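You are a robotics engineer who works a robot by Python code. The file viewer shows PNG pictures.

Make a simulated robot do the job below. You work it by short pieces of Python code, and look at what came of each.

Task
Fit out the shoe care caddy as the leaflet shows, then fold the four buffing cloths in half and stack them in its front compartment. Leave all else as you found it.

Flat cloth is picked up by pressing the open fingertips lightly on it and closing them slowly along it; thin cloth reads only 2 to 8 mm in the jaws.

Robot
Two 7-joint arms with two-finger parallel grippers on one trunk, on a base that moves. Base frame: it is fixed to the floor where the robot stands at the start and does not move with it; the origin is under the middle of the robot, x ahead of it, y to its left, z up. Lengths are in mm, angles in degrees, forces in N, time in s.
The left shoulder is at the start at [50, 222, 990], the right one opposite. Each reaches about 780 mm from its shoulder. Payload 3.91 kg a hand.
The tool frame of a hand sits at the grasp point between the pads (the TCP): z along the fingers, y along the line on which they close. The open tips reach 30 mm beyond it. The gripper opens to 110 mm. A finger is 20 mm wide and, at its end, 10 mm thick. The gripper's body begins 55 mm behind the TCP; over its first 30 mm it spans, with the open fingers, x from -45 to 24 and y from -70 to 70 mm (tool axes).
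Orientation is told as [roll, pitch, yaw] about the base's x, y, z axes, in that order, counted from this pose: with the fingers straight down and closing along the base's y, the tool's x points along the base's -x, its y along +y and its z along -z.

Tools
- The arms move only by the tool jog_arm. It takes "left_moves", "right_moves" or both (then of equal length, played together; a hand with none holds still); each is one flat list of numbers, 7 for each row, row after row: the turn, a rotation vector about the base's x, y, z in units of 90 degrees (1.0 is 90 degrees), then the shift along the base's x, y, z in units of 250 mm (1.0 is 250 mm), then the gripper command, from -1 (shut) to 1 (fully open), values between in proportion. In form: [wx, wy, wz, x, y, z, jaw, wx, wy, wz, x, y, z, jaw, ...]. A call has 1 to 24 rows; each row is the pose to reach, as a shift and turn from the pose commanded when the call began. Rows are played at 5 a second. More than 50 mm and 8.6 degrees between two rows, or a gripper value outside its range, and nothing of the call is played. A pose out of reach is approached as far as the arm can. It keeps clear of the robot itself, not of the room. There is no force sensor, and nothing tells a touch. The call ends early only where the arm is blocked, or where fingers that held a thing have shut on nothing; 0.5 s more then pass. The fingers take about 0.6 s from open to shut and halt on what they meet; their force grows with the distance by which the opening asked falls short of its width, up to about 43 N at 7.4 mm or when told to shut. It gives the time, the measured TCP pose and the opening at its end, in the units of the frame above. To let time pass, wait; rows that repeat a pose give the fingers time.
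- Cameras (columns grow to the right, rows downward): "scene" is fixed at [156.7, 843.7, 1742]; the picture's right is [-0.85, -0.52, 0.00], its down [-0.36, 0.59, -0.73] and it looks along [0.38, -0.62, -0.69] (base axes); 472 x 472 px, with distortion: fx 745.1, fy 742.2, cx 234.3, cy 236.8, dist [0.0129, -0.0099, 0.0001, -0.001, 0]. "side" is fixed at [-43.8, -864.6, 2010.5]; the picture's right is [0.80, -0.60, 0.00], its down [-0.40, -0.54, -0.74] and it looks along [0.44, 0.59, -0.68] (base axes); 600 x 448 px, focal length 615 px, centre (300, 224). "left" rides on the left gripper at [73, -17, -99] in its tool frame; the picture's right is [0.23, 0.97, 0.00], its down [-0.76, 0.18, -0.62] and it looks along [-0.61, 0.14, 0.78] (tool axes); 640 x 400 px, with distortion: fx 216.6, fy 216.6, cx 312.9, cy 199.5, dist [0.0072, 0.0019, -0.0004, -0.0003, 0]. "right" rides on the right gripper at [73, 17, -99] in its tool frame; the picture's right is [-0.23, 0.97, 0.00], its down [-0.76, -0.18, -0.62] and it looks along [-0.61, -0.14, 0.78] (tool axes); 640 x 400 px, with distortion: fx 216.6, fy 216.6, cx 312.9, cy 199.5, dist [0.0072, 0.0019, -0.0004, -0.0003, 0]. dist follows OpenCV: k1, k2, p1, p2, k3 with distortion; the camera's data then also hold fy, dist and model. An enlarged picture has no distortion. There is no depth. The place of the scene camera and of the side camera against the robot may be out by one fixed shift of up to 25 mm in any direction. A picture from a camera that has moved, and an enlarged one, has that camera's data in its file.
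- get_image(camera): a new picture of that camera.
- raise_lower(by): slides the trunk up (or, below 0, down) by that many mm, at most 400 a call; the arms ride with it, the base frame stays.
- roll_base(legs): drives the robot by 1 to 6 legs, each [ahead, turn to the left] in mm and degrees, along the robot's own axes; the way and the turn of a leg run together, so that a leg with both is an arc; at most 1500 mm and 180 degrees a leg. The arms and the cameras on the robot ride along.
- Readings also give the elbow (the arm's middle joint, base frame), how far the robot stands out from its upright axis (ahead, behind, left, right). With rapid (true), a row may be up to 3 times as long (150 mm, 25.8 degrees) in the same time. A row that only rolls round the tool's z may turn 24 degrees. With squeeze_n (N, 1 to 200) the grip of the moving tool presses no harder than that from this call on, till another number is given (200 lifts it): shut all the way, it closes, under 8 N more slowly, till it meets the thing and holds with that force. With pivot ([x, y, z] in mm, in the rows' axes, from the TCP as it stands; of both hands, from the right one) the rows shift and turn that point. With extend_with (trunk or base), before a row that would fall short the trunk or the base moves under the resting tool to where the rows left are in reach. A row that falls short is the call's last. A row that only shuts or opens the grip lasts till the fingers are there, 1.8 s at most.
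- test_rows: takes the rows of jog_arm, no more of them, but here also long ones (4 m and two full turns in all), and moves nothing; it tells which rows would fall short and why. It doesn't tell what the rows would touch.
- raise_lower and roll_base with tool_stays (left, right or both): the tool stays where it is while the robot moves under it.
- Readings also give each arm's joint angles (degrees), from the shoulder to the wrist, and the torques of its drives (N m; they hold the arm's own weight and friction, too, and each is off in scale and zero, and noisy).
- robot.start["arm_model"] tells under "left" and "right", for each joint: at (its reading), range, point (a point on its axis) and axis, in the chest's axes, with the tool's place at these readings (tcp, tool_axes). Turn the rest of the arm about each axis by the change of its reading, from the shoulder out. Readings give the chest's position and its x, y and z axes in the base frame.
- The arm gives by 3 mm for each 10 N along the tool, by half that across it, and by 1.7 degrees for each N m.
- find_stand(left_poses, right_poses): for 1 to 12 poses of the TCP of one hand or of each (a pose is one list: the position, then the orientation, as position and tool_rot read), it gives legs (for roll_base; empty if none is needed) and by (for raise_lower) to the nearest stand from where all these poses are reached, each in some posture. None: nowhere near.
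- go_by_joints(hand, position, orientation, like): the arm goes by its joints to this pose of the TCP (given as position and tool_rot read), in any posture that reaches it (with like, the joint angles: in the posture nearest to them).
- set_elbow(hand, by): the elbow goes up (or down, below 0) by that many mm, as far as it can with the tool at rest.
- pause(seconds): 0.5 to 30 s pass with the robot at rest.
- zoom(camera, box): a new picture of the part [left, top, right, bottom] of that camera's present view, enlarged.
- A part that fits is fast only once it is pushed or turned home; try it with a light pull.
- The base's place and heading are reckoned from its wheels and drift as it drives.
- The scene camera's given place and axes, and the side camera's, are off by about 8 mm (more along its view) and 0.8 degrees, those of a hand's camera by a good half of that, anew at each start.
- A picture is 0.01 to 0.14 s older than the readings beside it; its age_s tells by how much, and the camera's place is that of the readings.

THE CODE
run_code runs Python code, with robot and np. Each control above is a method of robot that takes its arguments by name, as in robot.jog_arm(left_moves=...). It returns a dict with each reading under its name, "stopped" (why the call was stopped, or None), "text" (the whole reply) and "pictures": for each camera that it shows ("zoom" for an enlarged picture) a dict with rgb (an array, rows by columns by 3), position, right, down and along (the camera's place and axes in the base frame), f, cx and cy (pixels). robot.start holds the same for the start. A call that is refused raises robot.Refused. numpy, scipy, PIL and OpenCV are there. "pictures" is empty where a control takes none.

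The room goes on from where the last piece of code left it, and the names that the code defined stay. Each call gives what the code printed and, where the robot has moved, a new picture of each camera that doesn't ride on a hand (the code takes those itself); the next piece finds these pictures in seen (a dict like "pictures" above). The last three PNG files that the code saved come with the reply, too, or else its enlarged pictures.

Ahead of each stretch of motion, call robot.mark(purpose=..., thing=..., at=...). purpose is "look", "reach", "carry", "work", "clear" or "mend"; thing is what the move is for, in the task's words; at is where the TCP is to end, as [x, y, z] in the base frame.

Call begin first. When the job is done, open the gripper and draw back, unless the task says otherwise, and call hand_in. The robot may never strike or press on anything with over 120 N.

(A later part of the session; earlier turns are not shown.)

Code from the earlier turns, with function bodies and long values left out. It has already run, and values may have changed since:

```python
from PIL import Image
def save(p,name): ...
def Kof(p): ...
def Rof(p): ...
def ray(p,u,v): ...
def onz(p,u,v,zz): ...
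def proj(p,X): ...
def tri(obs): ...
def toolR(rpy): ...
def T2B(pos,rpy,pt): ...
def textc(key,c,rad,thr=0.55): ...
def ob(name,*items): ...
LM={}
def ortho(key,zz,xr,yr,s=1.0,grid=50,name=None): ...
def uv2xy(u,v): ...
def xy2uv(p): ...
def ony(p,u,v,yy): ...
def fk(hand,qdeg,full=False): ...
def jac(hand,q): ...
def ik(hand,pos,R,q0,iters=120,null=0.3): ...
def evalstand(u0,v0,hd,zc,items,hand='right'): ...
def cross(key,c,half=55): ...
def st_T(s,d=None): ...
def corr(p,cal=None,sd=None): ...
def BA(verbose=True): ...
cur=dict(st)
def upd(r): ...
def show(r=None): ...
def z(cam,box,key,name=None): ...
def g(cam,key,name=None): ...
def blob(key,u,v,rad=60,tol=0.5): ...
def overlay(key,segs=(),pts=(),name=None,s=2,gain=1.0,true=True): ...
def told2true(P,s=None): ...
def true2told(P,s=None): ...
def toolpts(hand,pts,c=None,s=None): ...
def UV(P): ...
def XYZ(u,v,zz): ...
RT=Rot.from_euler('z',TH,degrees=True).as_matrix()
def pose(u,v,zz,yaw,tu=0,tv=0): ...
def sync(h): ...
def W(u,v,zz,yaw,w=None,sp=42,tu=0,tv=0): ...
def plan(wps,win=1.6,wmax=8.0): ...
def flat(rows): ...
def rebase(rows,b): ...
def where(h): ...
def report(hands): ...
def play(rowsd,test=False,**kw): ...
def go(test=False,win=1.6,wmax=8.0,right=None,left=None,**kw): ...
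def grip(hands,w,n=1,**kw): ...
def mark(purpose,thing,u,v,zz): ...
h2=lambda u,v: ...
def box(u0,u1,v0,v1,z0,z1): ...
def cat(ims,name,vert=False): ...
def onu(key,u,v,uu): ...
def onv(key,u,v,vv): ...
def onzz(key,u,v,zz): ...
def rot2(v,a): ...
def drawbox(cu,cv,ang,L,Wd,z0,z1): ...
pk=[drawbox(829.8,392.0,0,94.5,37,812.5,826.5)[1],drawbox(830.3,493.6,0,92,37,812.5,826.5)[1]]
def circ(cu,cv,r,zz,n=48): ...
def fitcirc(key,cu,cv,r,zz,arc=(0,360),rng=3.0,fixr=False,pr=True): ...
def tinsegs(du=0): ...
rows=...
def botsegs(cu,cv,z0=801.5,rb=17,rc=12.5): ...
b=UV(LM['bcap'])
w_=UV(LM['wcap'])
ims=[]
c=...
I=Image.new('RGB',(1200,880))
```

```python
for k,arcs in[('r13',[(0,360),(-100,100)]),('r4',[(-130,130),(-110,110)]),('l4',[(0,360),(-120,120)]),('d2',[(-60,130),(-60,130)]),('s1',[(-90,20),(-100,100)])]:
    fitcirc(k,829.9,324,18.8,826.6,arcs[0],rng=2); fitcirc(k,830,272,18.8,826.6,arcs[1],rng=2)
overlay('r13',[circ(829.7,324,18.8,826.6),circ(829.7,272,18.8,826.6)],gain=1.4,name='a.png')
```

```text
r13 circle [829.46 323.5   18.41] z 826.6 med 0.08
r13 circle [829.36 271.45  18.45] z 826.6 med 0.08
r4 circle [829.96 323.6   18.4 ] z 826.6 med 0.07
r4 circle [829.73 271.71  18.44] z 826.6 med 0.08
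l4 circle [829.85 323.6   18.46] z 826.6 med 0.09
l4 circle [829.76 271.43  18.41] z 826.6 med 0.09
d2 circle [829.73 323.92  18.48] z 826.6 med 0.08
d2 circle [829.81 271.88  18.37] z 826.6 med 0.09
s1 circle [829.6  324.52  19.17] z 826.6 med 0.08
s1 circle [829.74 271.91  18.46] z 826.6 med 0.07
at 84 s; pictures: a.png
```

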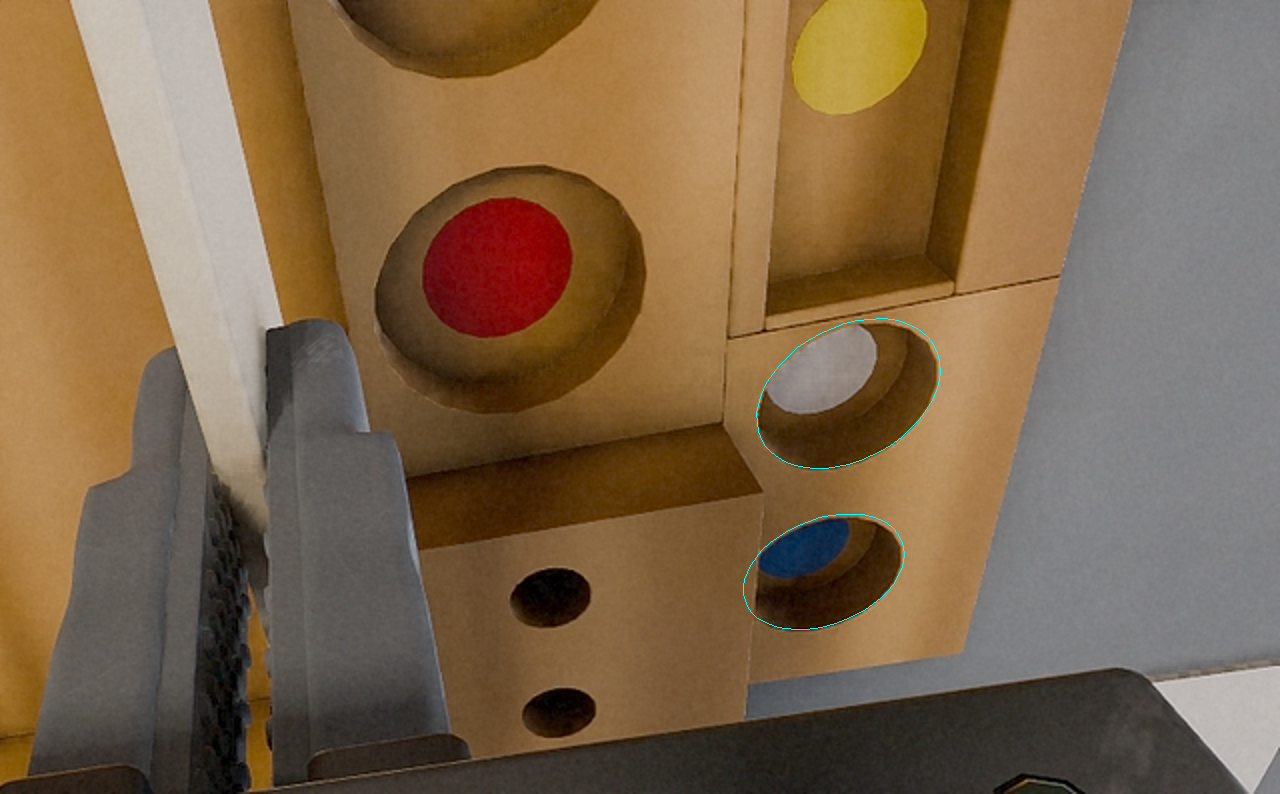

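```python
mark('reach','blue bottle',665,-168.2,880)
rows=plan({'right':[W(761,505,908,0,sp=30),W(748,420,950,-14),W(680,-70,968,-84,54,sp=46),W(665,-168.2,950,-90),W(665,-168.2,880,-90,sp=24)]})
play(rows,test=True); play(rows)
z('right',[220,60,440,240],'r24'); z('scene',[0,250,130,380],'sa')
overlay('r24',botsegs(b[0],b[1]),gain=1.8,name='a.png')
fitcirc('r24',b[0],b[1],12.5,881.5,(30,150),fixr=True); fitcirc('r24',b[0],b[1],17,802.5,(30,150),fixr=True)
```

```text
22 rows; every row is in reach
NOTE ["right joints allow a turn about the tool's z of: [270.0, -70.0]"]
right uvz [ 665.6 -167.8  879.4] rpy [ -0.1  -0.1 -90.1] w 54.5 meas-cmd [ 0.6  0.4 -0.6] q [  84   88  -86   78  -90   88 -100] elb [ 380.  -85. 1079.] t 88.7
r24 circle [ 665.88 -168.18   12.5 ] z 881.5 med 0.05
r24 circle [ 665.67 -168.83   17.  ] z 802.5 med 0.06
at 89 s; pictures: scene, side, r24.png, sa.png, a.png
```

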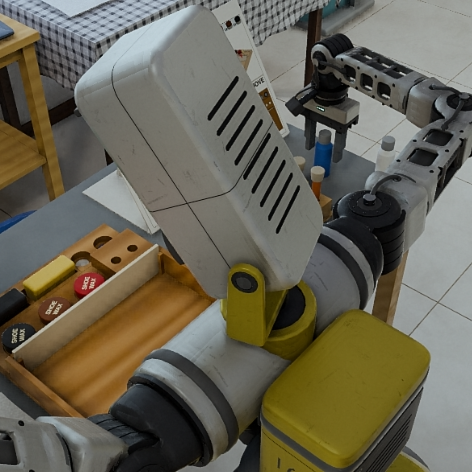

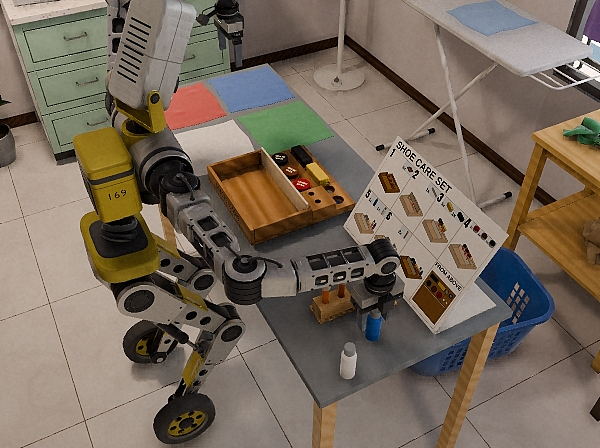

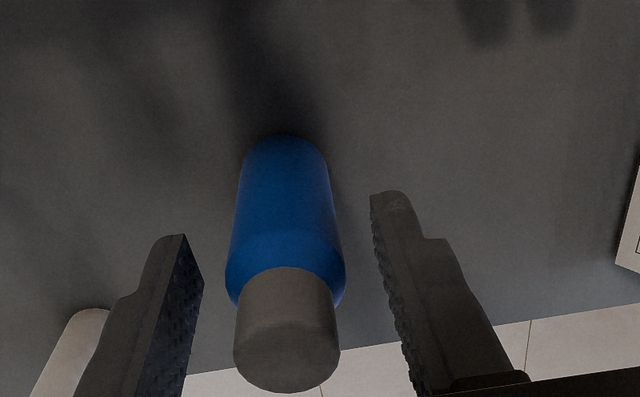

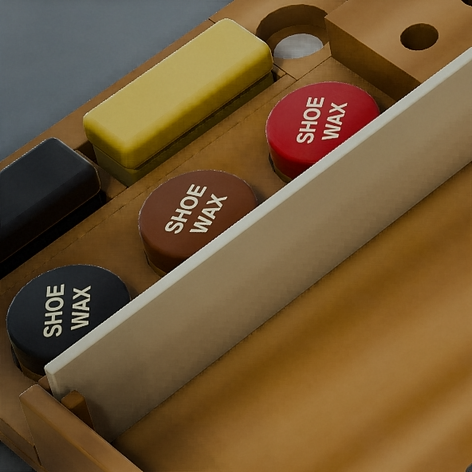

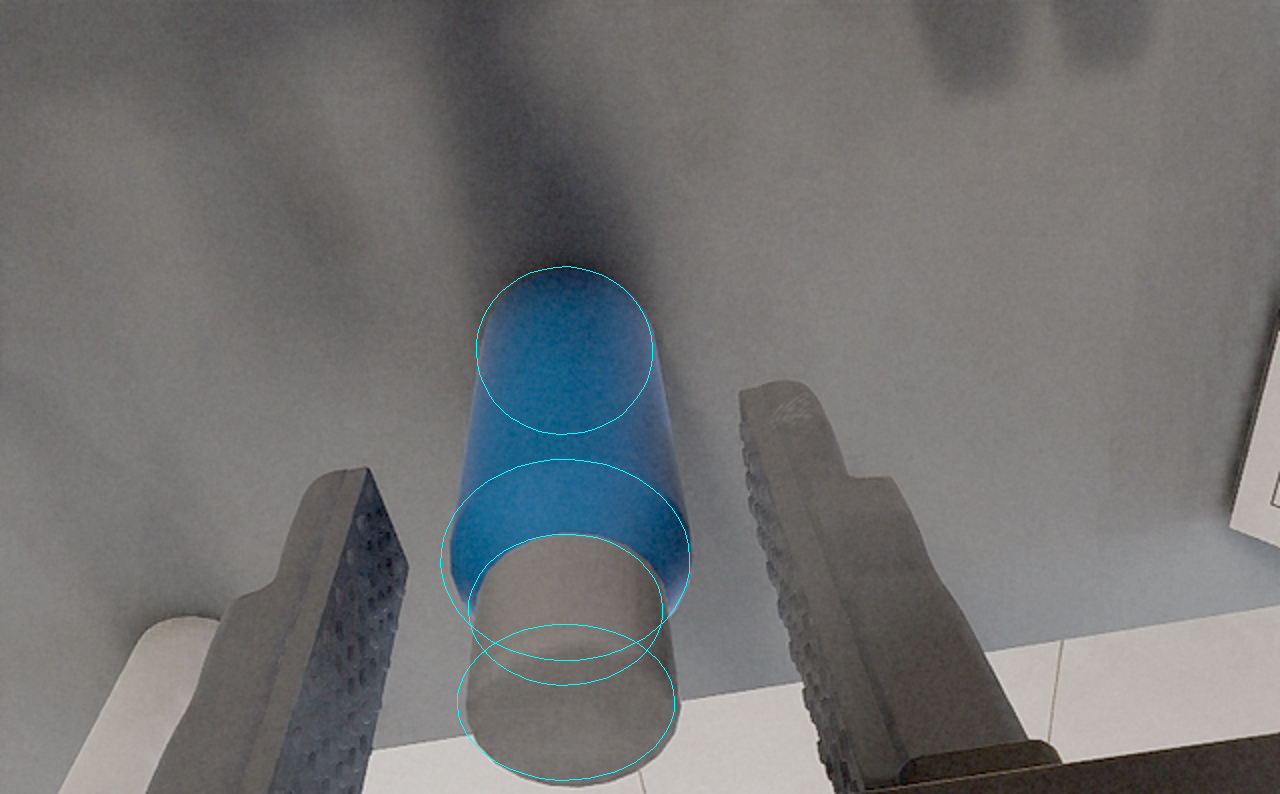

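```python
grip('right',0,squeeze_n=18)
mark('carry','blue bottle',829.6,272,891)
go(right=[W(675,-165,930,-90,sp=30),W(720,-80,955,-90),W(790,200,955,-90),W(829.2,271.4,950,-90,sp=35),W(829.2,271.4,909,-90,sp=20)])
z('right',[230,60,430,220],'r25'); z('scene',[70,190,150,270],'sa')
bw={'white':(829.7,323.6),'blue':(829.6,271.6)}
P,e=where('right'); sg=botsegs(P[0],P[1]-0.6,P[2]-77.9,rb=16.6)+[circ(*w,18.4,826.6) for w in bw.values()]
overlay('r25',sg,gain=1.6,name='a.png'); overlay('sa',sg,gain=1.6,name='b.png')
fitcirc('r25',P[0],P[1],16.6,P[2]-76.9,(30,150),fixr=True,rng=1.5); fitcirc('r25',*bw['white'],18.4,826.6,(0,360),fixr=True,rng=1.5)
```

```text
NOTE ["right joints allow a turn about the tool's z of: [270.0, -70.0]"]
right uvz [ 665.6 -167.8  880.4] rpy [ -0.1  -0.1 -90.1] w 32.2 meas-cmd [0.6 0.4 0.4] q [  84   88  -86   78  -90   88 -100] elb [ 380.  -85. 1079.] t 90.3
NOTE ["right joints allow a turn about the tool's z of: [210.0, -130.0]"]
right uvz [829.6 272.2 908.7] rpy [ -0.1  -0.1 -90.1] w 32.0 meas-cmd [ 0.4  0.8 -0.3] q [ 88  29 -84  79 -93  95 -41] elb [ 621.   80. 1074.] t 94.1
r25 circle [830.15 272.08  16.6 ] z 831.8000000000001 med 0.22
r25 circle [829.75 321.57  18.4 ] z 826.6 med 0.07
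at 94 s; pictures: scene, side, sa.png, a.png, b.png
```

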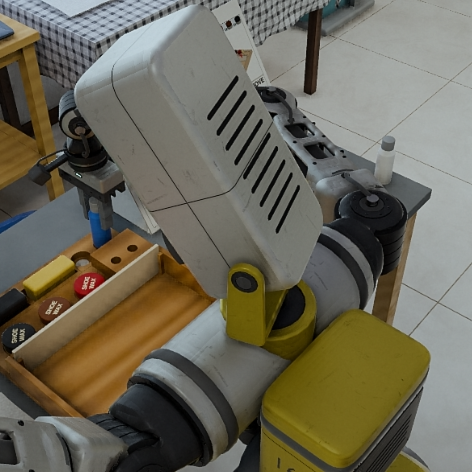

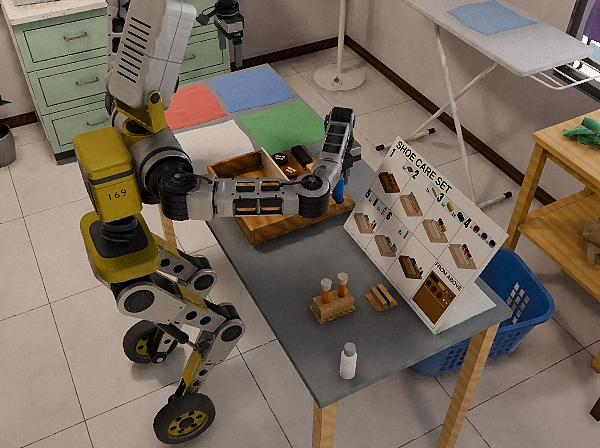

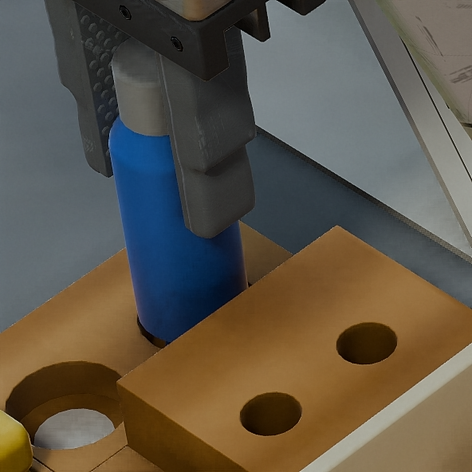

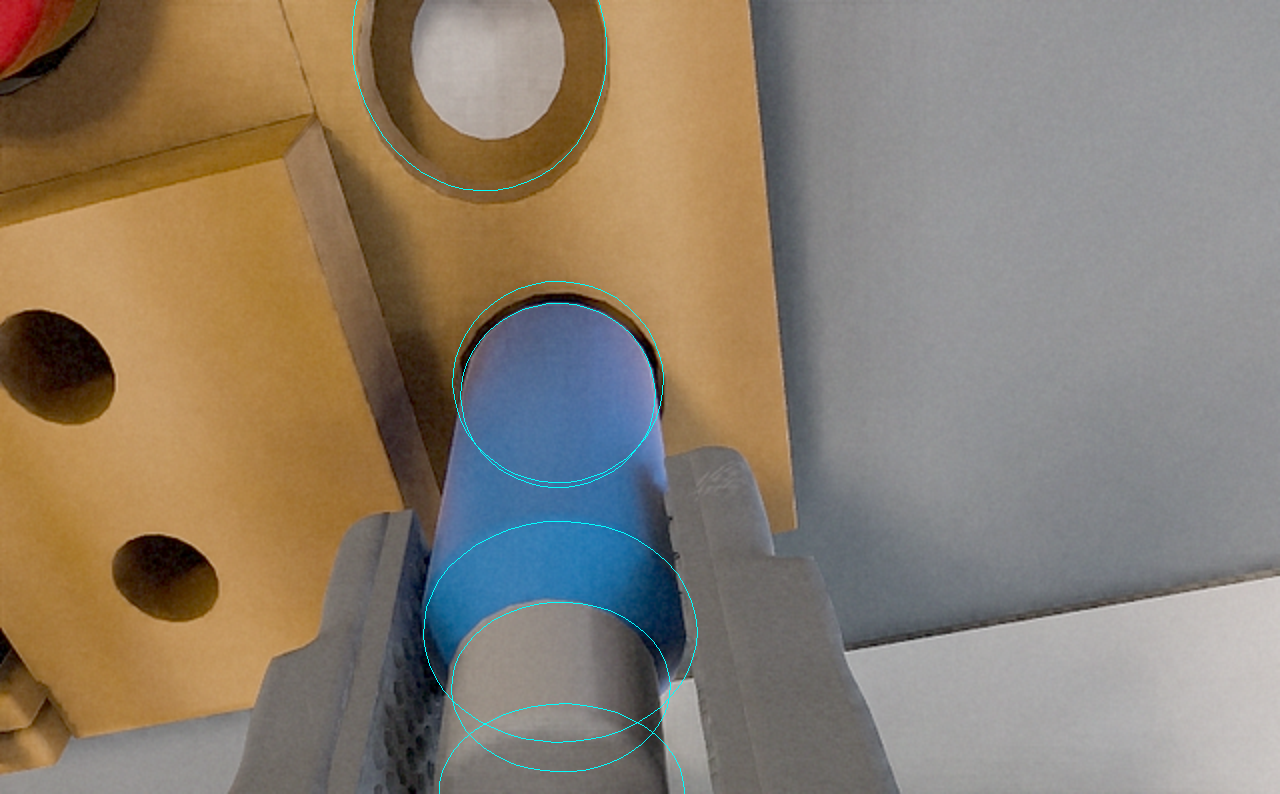

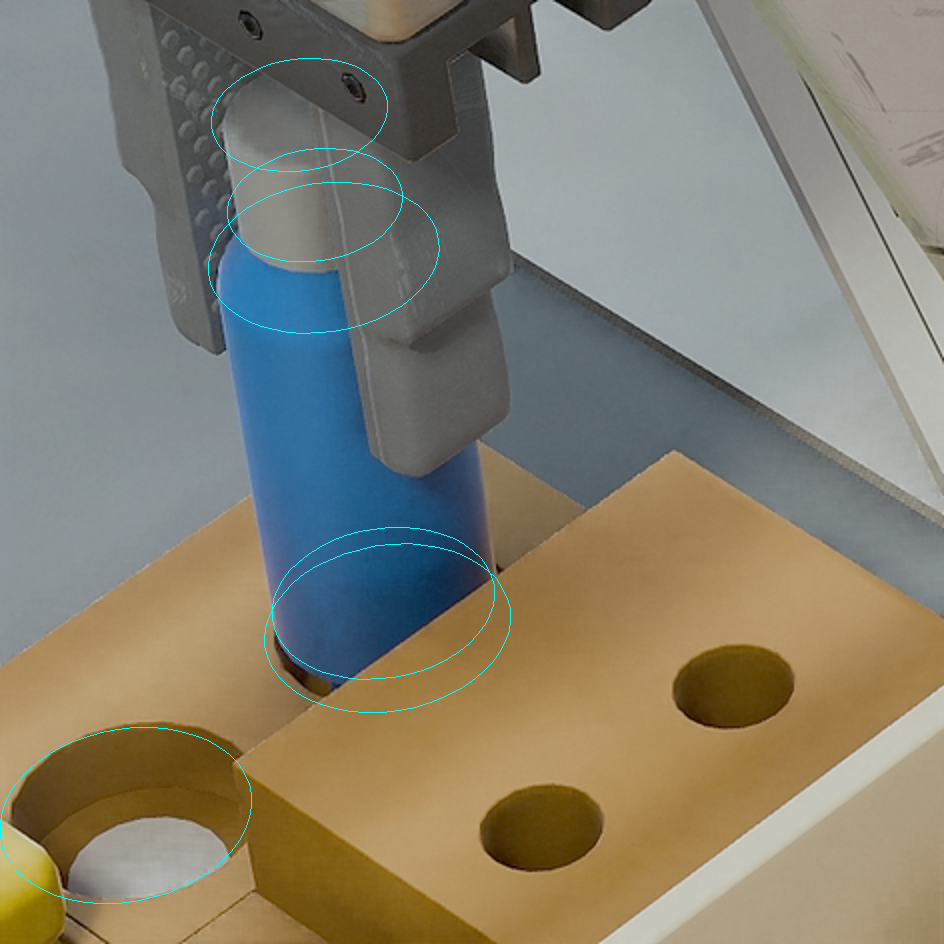

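```python
for k in('sa','r25'):
    fitcirc(k,759.8,302,8.75,852.5); fitcirc(k,759.8,264,8.75,852.5)
fitcirc('sa',829.7,322,18.4,826.6,(-90,40),fixr=True); fitcirc('r25',829.7,269.6,18.4,826.6,(30,150),fixr=True,rng=1.0)
z('scene',[80,215,180,315],'s1b')
fitcirc('s1b',759.8,302,8.75,852.5); fitcirc('s1b',759.8,264,8.75,852.5)
cat([overlay('s1',gain=1.4,s=1),overlay('s1b',gain=1.4,s=1)],'a.png')
```

```text
sa circle [759.37 302.41   8.79] z 852.5 med 0.06
sa circle [759.2  264.44   8.83] z 852.5 med 0.05
r25 circle [759.86 302.21   8.78] z 852.5 med 0.05
r25 circle [759.57 264.34   8.79] z 852.5 med 0.06
sa circle [829.45 321.88  18.4 ] z 826.6 med 0.08
r25 circle [829.4  269.84  18.4 ] z 826.6 med 0.07
s1b circle [759.45 302.33   8.77] z 852.5 med 0.07
s1b circle [759.25 264.38   8.82] z 852.5 med 0.05
at 94 s; pictures: s1b.png, a.png
```

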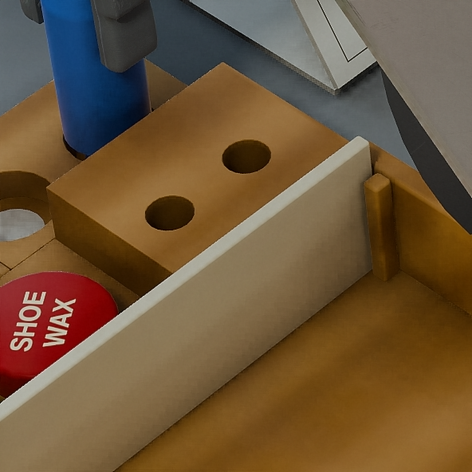

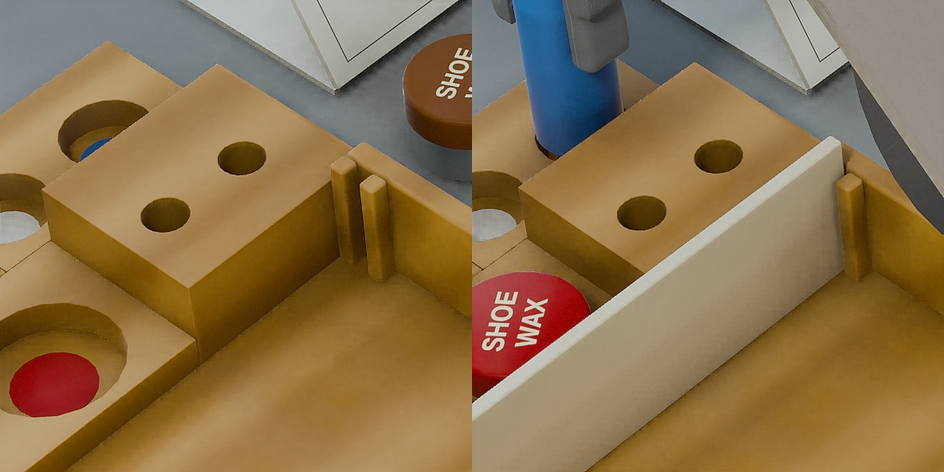

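```python
bw={'white':(829.6,321.7),'blue':(829.4,269.8)}; holes=[(759.6,302.3),(759.4,264.4)]
r=go(right=[W(828.8,269.3,906,-90,sp=5),W(828.8,269.3,890,-90,sp=8)],win=1.0)
assert where('right')[0][2]<894
mark('clear','blue bottle',829,270,950)
grip('right',50)
z('scene',[70,190,150,270],'sa')
mark('reach','white bottle',560.2,-228.5,880)
rows=plan({'right':[W(828,269.3,952,-90,sp=30),W(790,210,968,-90,54),W(600,-110,968,-90,sp=46),W(560.2,-228.5,945,-90),W(560.2,-228.5,880,-90,sp=24)]})
play(rows,test=True); play(rows)
z('right',[220,60,440,240],'r26'); z('scene',[70,190,150,270],'sa')
overlay('r26',botsegs(560.2,-228.5,rb=16.6),gain=1.4,name='a.png')
fitcirc('r26',560.2,-228.5,12.5,881.5,(30,150),fixr=True); fitcirc('r26',560.2,-228.5,16.6,802.5,(30,150),fixr=True)
```

```text
NOTE ["right joints allow a turn about the tool's z of: [210.0, -130.0]"]
right uvz [829.3 269.8 892.2] rpy [ -0.1  -0.2 -90.1] w 32.0 meas-cmd [0.5 0.5 2.2] q [ 87  30 -84  79 -94  94 -41] elb [ 619.   77. 1067.] t 95.2
NOTE ["right joints allow a turn about the tool's z of: [210.0, -130.0]"]
right uvz [829.3 270.  890. ] rpy [ -0.1  -0.2 -90.1] w 49.9 meas-cmd [0.5 0.7 0. ] q [ 86  30 -84  79 -94  93 -41] elb [ 619.   77. 1066.] t 95.8
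20 rows; every row is in reach
NOTE ["right joints allow a turn about the tool's z of: [280.0, -50.0]"]
right uvz [ 560.2 -228.1  880.2] rpy [ -0.1  -0.1 -90.1] w 52.9 meas-cmd [0.  0.4 0.2] q [  86  104  -89   80  -89   87 -114] elb [ 299.  -82. 1084.] t 100.3
r26 circle [ 560.45 -228.47   12.5 ] z 881.5 med 0.05
r26 circle [ 560.28 -228.48   16.6 ] z 802.5 med 0.05
at 100 s; pictures: scene, side, r26.png, sa.png, a.png
```

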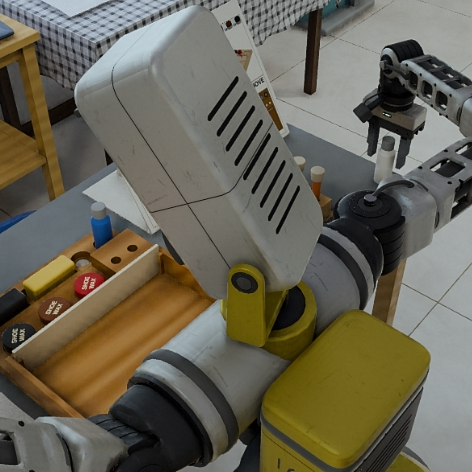

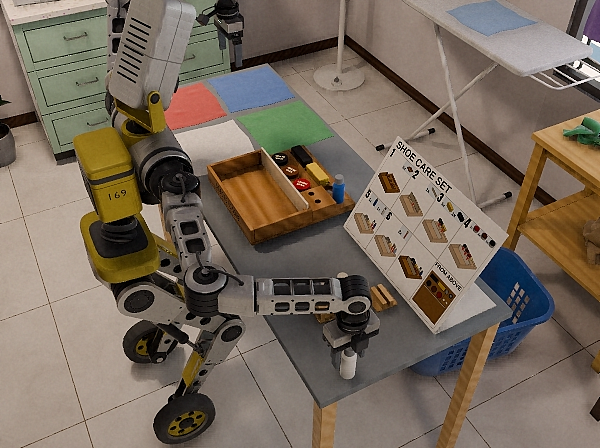

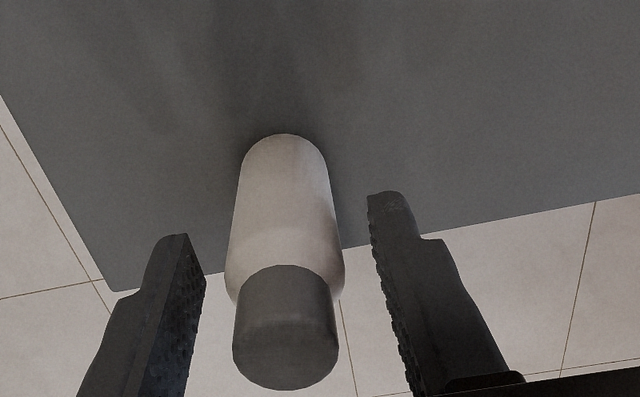

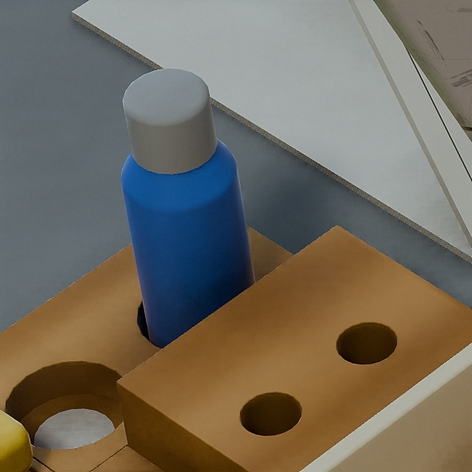

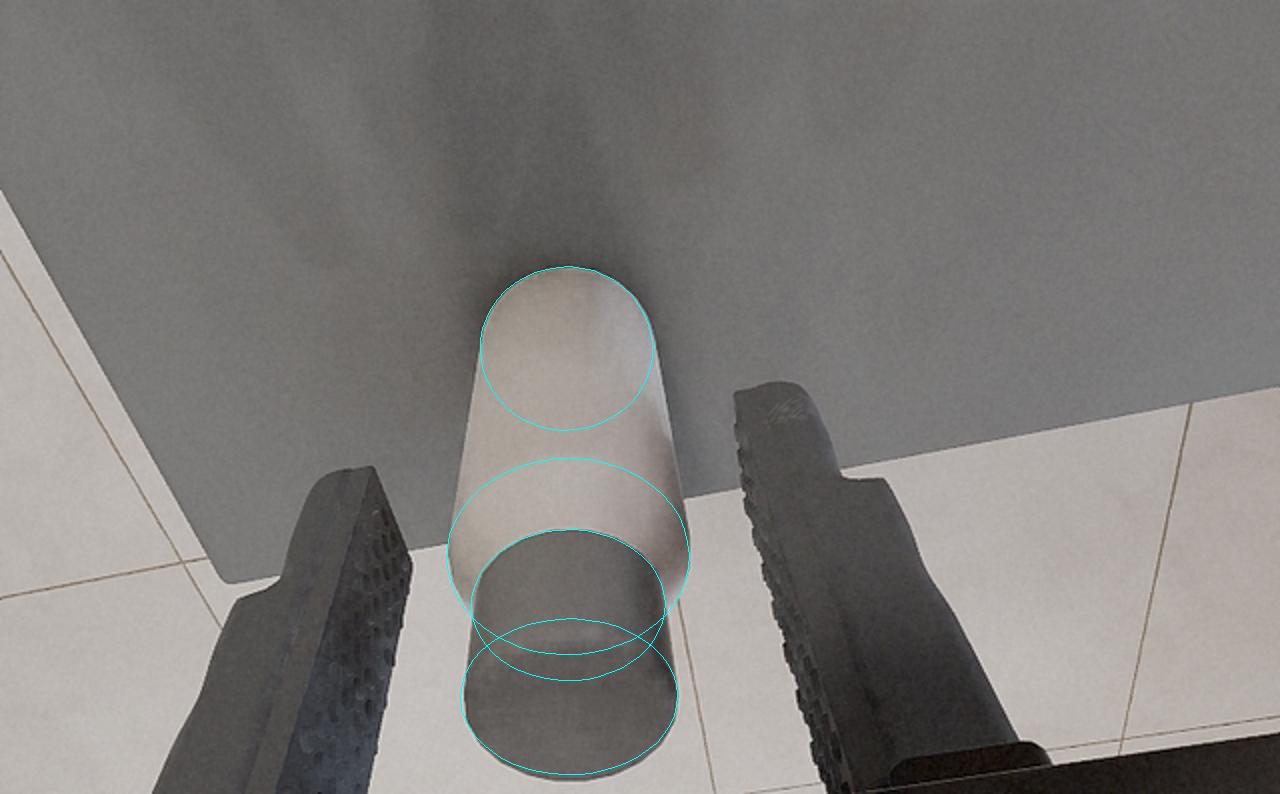

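```python
grip('right',0)
mark('carry','white bottle',829.6,322,892)
go(right=[W(575,-222,935,-90,sp=32),W(700,-115,962,-90),W(768,200,962,-90),W(780,308,958,-90),W(829.2,321.4,950,-90,sp=30),W(829.2,321.4,909.5,-90,sp=20)])
z('right',[200,60,430,220],'r27'); z('scene',[50,200,130,280],'sa')
P,e=where('right'); sg=botsegs(P[0],P[1]-0.4,P[2]-78.7,rb=16.6)+[circ(*w,18.4,826.6) for w in bw.values()]+[circ(*h_,8.75,852.5) for h_ in holes]
overlay('r27',sg,gain=1.6,name='a.png'); overlay('sa',sg,gain=1.6,name='b.png')
fitcirc('r27',P[0],P[1],16.6,P[2]-77.7,(30,150),fixr=True,rng=1.2); fitcirc('r27',*holes[0],8.75,852.5)
```

```text
NOTE ["right joints allow a turn about the tool's z of: [280.0, -50.0]"]
right uvz [ 560.3 -228.1  880. ] rpy [ -0.1  -0.1 -90.1] w 32.2 meas-cmd [0.1 0.4 0. ] q [  86  104  -89   80  -88   87 -114] elb [ 299.  -82. 1084.] t 101.8
NOTE ["right joints allow a turn about the tool's z of: [210.0, -130.0]"]
right uvz [829.4 322.2 909.4] rpy [ -0.1  -0.1 -90.1] w 32.2 meas-cmd [ 0.2  0.8 -0.1] q [ 89  22 -84  76 -92  95 -37] elb [ 636.  115. 1076.] t 106.5
r27 circle [829.07 321.6   16.6 ] z 831.6999999999999 med 0.06
r27 circle [759.73 302.25   8.81] z 852.5 med 0.05
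at 107 s; pictures: scene, side, sa.png, a.png, b.png
```

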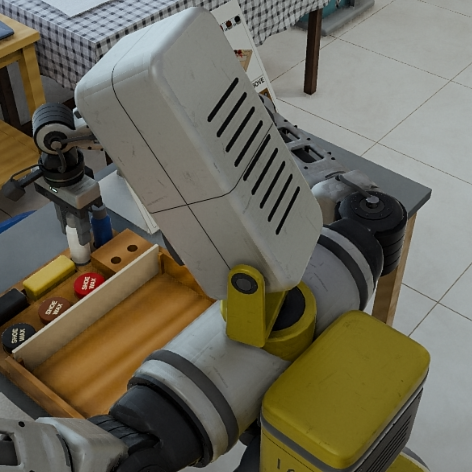

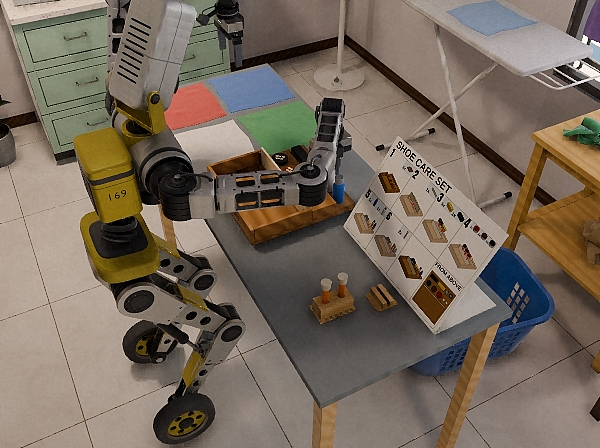

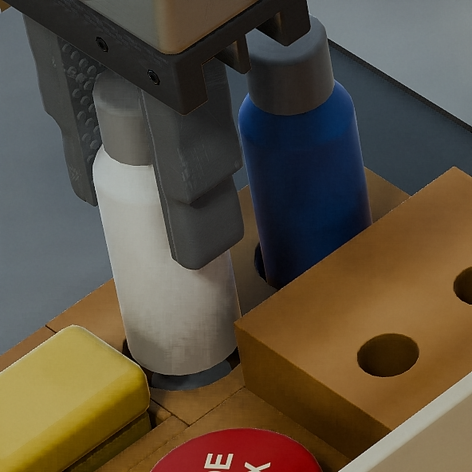

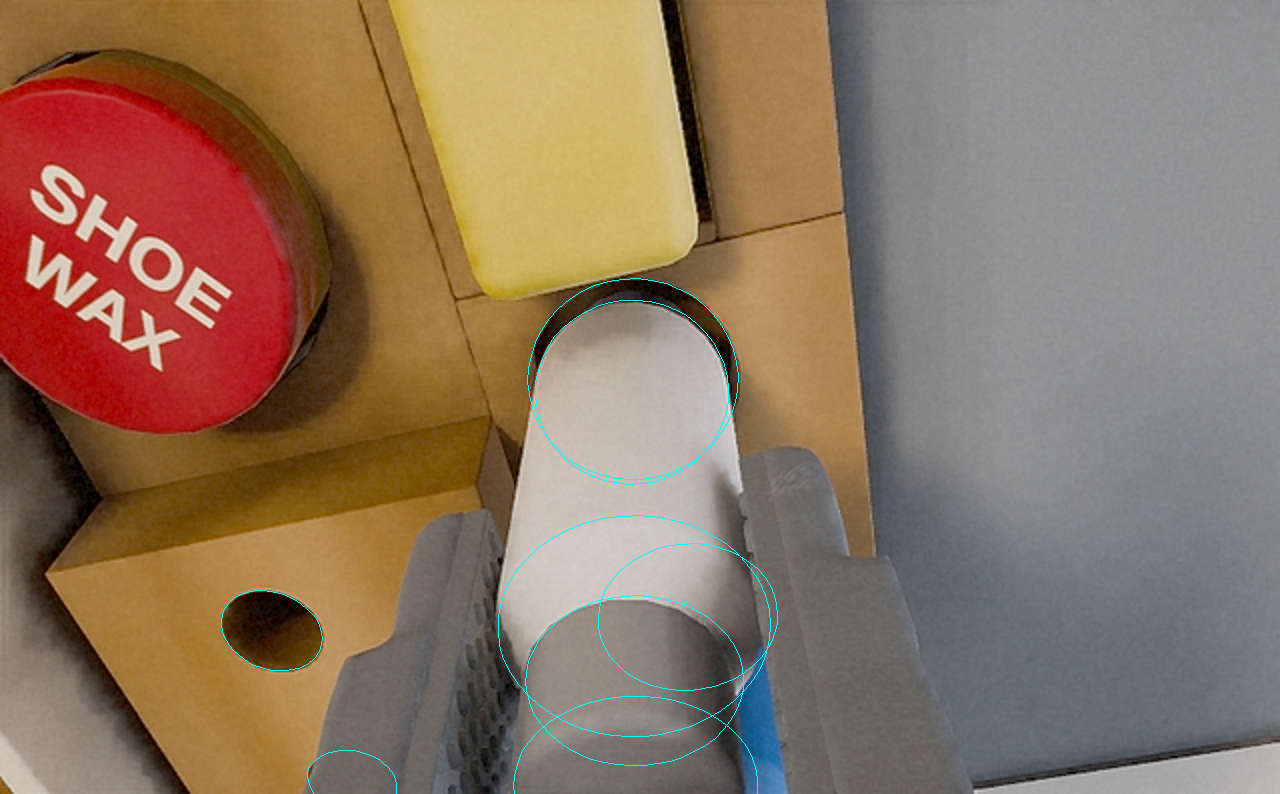

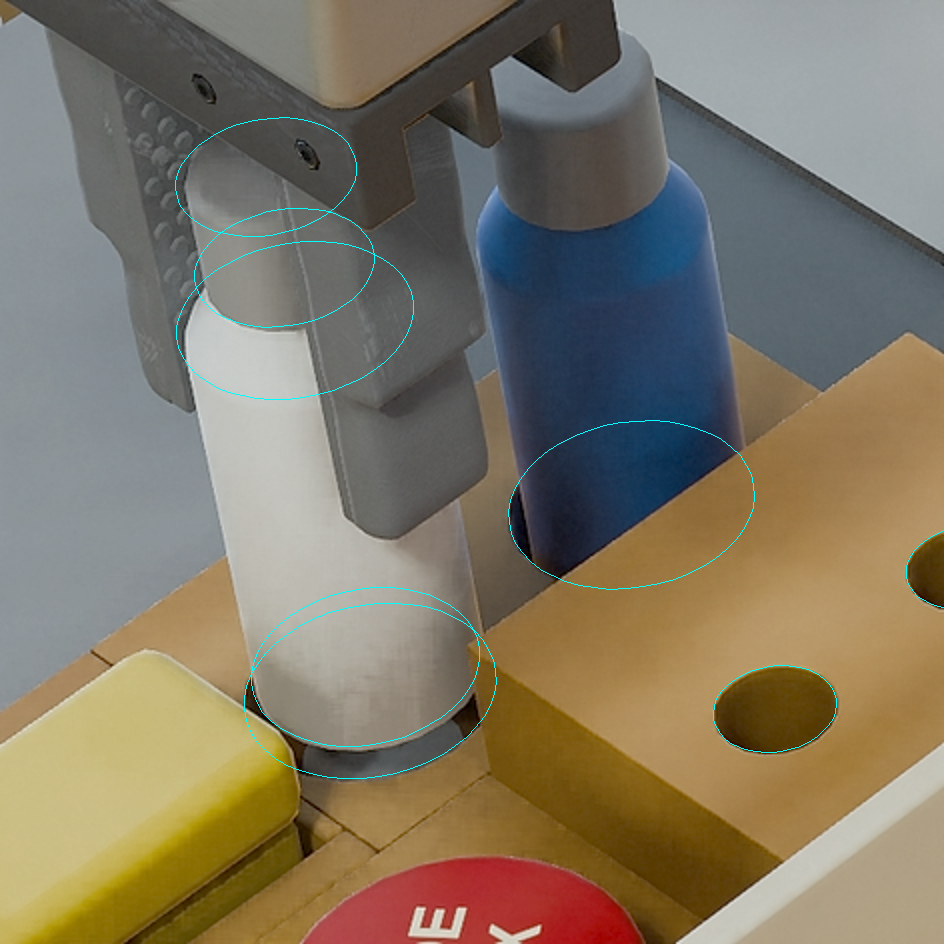

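```python
r=go(right=[W(829.4,321.4,890.7,-90,sp=8)],win=1.0)
assert where('right')[0][2]<894.5
mark('clear','white bottle',829,322,955)
grip('right',50)
def dausegs(cu,cv,top=910.8,bu=None,bv=None):
    bu=cu if bu is None else bu; bv=cv if bv is None else bv
    return [circ(cu,cv,12.5,top-1.5),circ(cu,cv,11,top-22),circ(cu,cv,7.5,top-22),circ(bu,bv,7.5,top-68)]
d1_=UV(LM['dau1']); d2_=UV(LM['dau2'])
sg=dausegs(*d1_[:2])+dausegs(*d2_[:2])
ims=[]
for k,h_ in [('d5',220),('s3',220),('r1',220)]:
    I=overlay(k,sg,gain=1.4); p=proj(corr(k),[XYZ(624,-53,880)])[0]*2
    ims.append(I.crop((int(p[0]-h_),int(p[1]-h_),int(p[0]+h_),int(p[1]+h_))))
cat(ims,'a.png'); overlay('r12',sg,gain=1.8,name='b.png')
X,e=tri([(corr('r12'),*h2(653,185)),(corr('r16'),*h2(1204,103))]); print('rack top',UV(X),e)
X,e=tri([(corr('r12'),*h2(172,303)),(corr('r16'),*h2(1204,103)),(corr('r1'),143,202)]); print('rack top',UV(X),e)
```

```text
NOTE ["right joints allow a turn about the tool's z of: [210.0, -130.0]"]
right uvz [829.6 322.3 892. ] rpy [  0.   -0.1 -90.1] w 32.2 meas-cmd [0.2 0.9 1.3] q [ 87  22 -85  76 -93  93 -37] elb [ 636.  115. 1068.] t 107.6
NOTE ["right joints allow a turn about the tool's z of: [210.0, -130.0]"]
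right uvz [829.6 322.3 890.7] rpy [  0.   -0.2 -90.1] w 50.1 meas-cmd [0.2 0.9 0. ] q [ 87  22 -85  76 -93  93 -37] elb [ 636.  115. 1067.] t 108.2
rack top [615.26 -27.77 777.2 ] [17.39 17.39]
rack top [580.42 -30.21 839.47] [0.52 0.69 0.9 ]
at 108 s; pictures: scene, side, a.png, b.png
```

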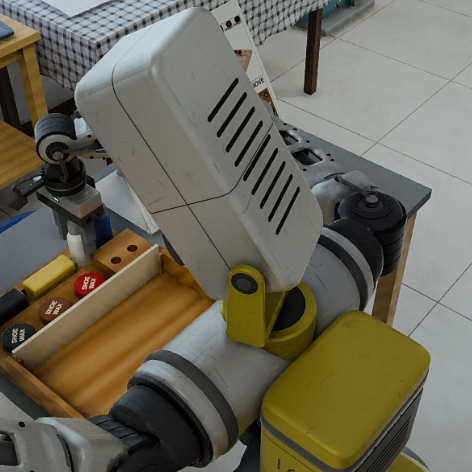

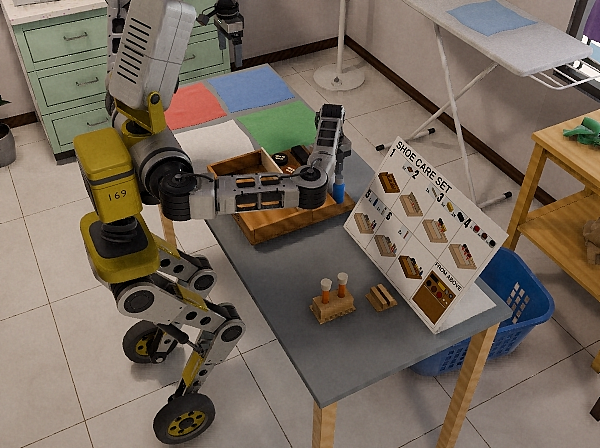

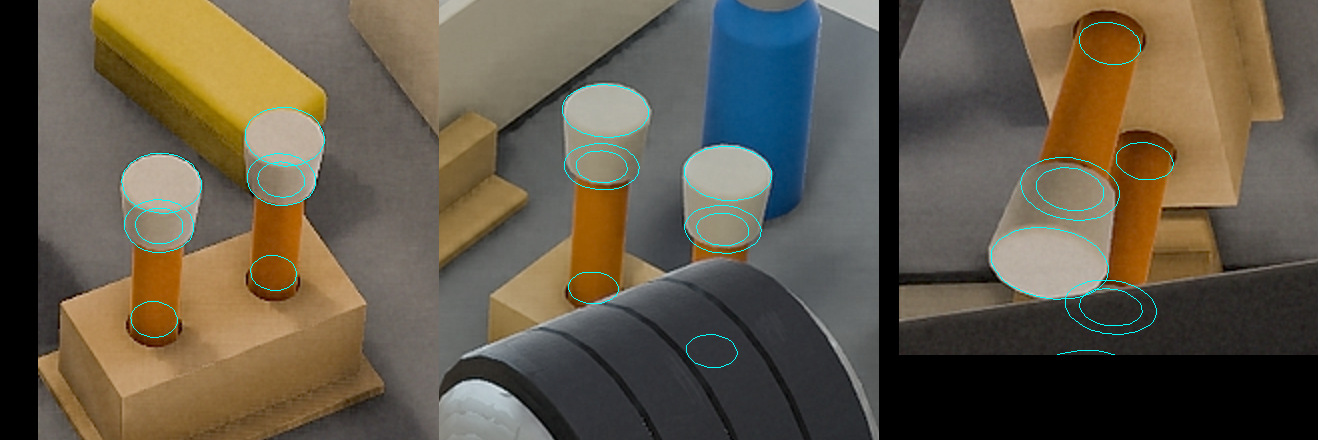

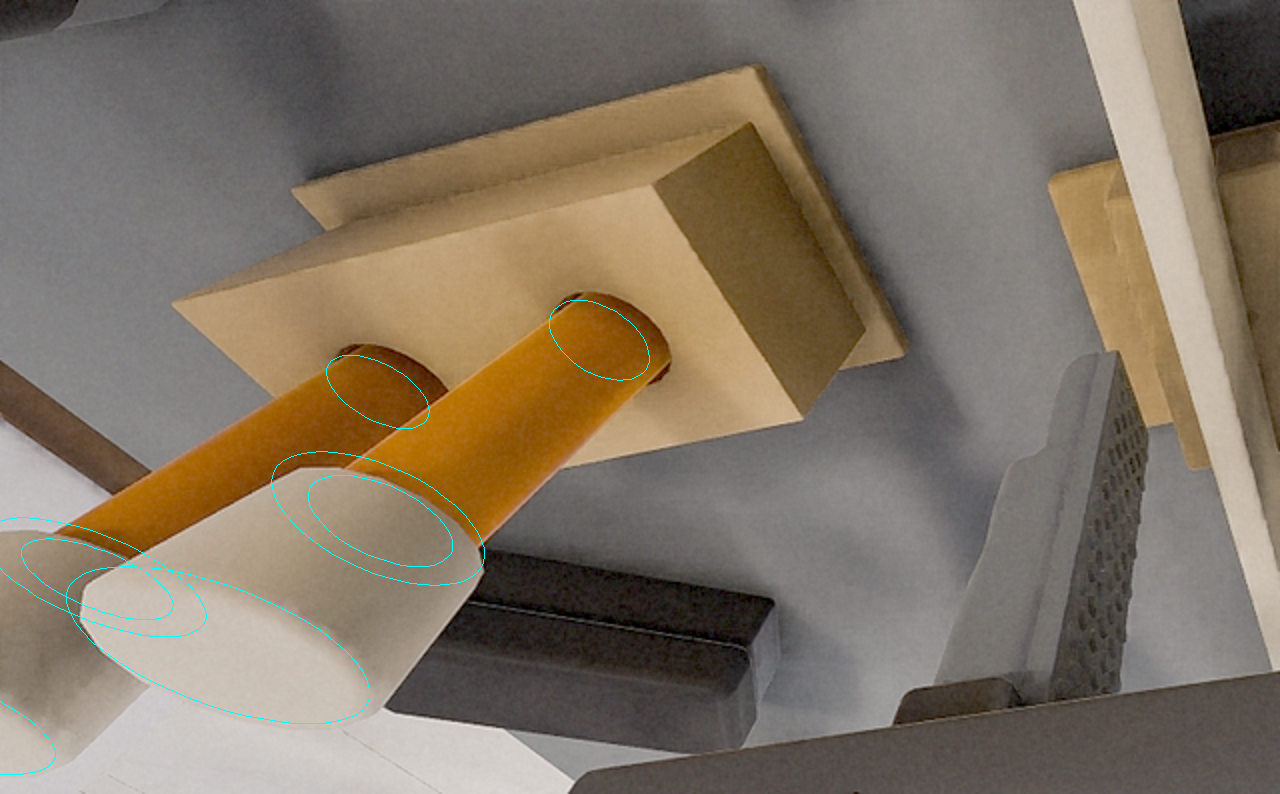

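```python
mark('reach','dauber',601.6,-52.2,917)
rows=plan({'right':[W(829,321,955,-90,sp=30),W(790,260,972,-85,44),W(615,-25,975,-44,sp=45),W(601.4,-52.5,958,-40,sp=35),W(601.4,-52.5,917,-40,sp=20)]})
play(rows,test=True); play(rows)
z('right',[220,60,440,240],'r28'); z('scene',[50,190,150,290],'sa')
def dausegs(cu,cv,top=910.8,bu=None,bv=None):
    bu=cu if bu is None else bu; bv=cv if bv is None else bv
    return [circ(cu,cv,12.5,top-1.5),circ(cu,cv,10.5,top-21),circ(bu,bv,7.6,top-71.3),circ(bu,bv,7.6,top-105)]
overlay('r28',dausegs(*d1_[:2]),gain=1.5,name='a.png')
fitcirc('r28',*d1_[:2],12.5,909.3,(-110,30),fixr=True,rng=2); fitcirc('r28',*d1_[:2],10.5,889.8,(80,200),fixr=True,rng=2)
```

```text
16 rows; every row is in reach
NOTE ["right joints allow a turn about the tool's z of: [300.0, -40.0]"]
right uvz [601.6 -51.8 917.1] rpy [ -0.1   0.1 -39.9] w 46.0 meas-cmd [0.2 0.7 0.1] q [  88  101  -83  114  -88   95 -127] elb [ 312.  -83. 1084.] t 111.8
r28 circle [601.83 -53.06  12.5 ] z 909.3 med 0.1
r28 circle [601.73 -53.05  10.5 ] z 889.8 med 0.06
at 112 s; pictures: scene, side, r28.png, sa.png, a.png
```

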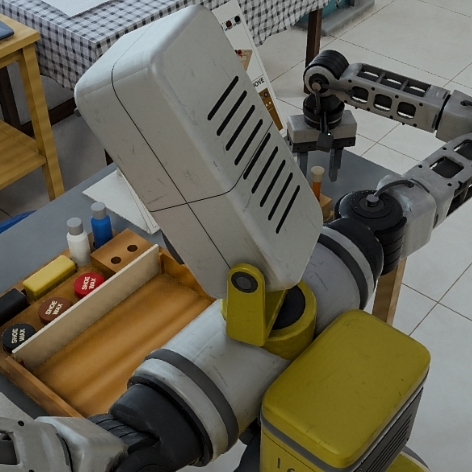

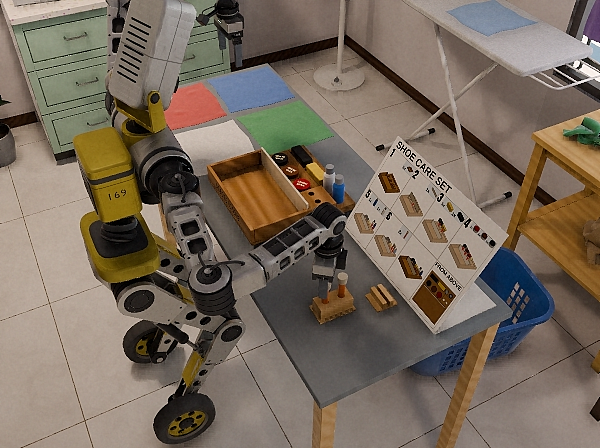

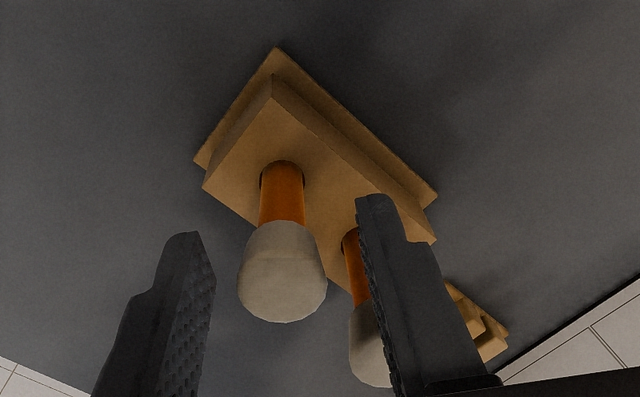

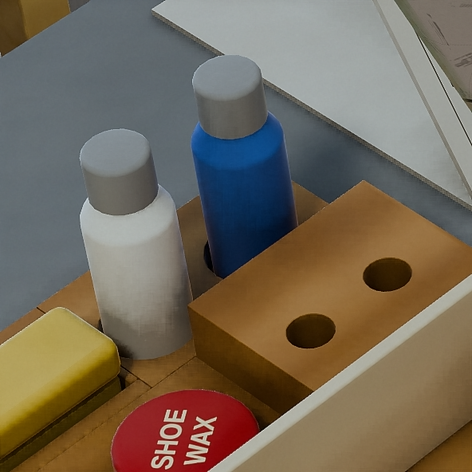

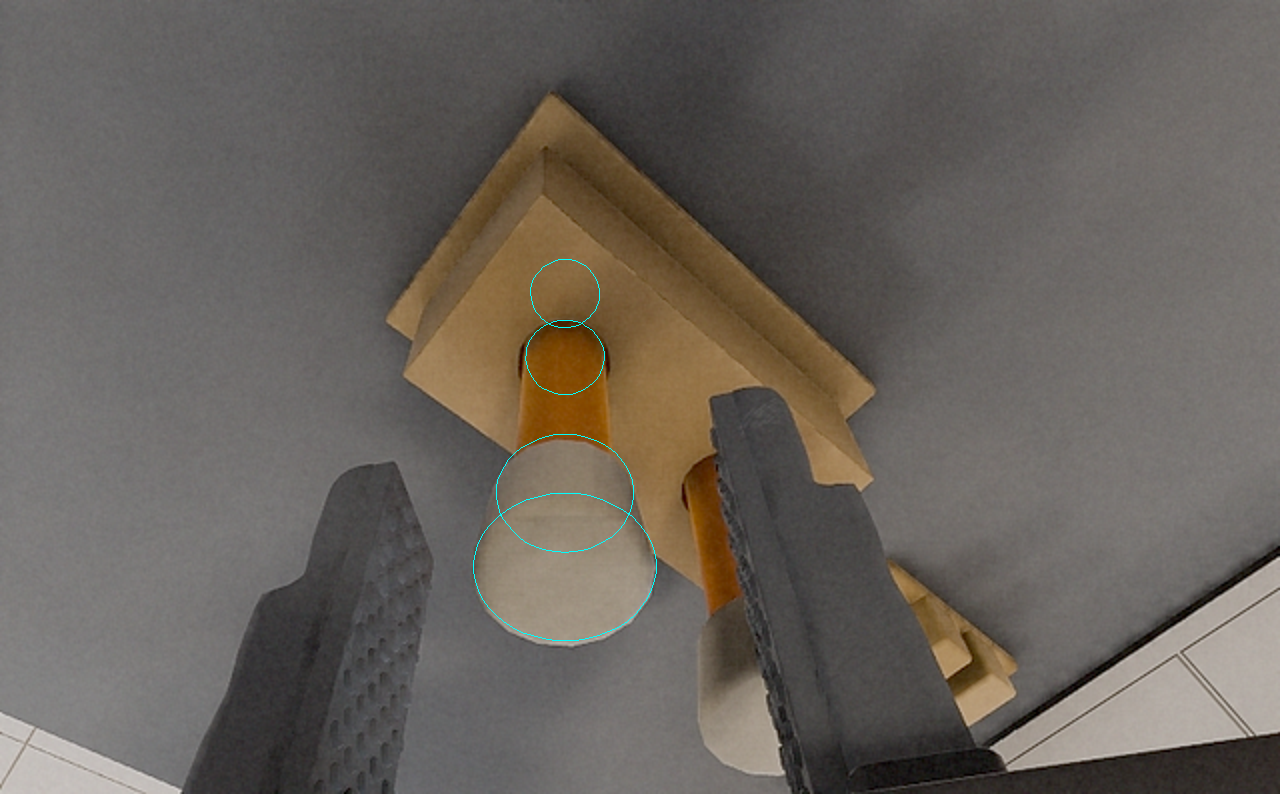

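```python
dl=RT@np.array([0.1,-1.0,0])
play({'right':np.array([[0,0,0,*dl,0]]*2,float)},squeeze_n=16)
print(cur['right_width'])
mark('carry','dauber',759.4,264.4,925)
go(right=[W(601.5,-53.5,968,-40,sp=18),W(612,-10,990,-45,sp=35),W(750,200,992,-85),W(759.2,264.1,990,-90,sp=35),W(759.2,264.1,972,-90,sp=15)])
z('right',[230,60,400,200],'r29'); z('scene',[95,195,165,265],'sa'); z('side',[295,160,355,205],'da')
P,e=where('right'); sg=dausegs(P[0],P[1],P[2]-6.3)+[circ(*h_,8.75,852.5) for h_ in holes]
overlay('r29',sg,gain=1.6,name='a.png'); overlay('sa',sg,gain=1.6,name='b.png'); overlay('da',sg,gain=1.6,name='c.png',s=1)
```

```text
NOTE ["right joints allow a turn about the tool's z of: [300.0, -40.0]"]
right uvz [602.2 -53.2 916.8] rpy [ -0.1   0.1 -40. ] w 24.2 meas-cmd [ 0.7  0.3 -0.2] q [  88  101  -83  114  -88   95 -128] elb [ 312.  -83. 1084.] t 114.1
24.2
NOTE ["right joints allow a turn about the tool's z of: [200.0, -140.0]"]
right uvz [759.8 264.9 971.9] rpy [ -0.1   0.  -90.3] w 24.2 meas-cmd [ 0.6  0.8 -0.1] q [ 97  38 -83  98 -83 100 -30] elb [ 596.   39. 1111.] t 118.1
at 118 s; pictures: scene, side, a.png, b.png, c.png
```

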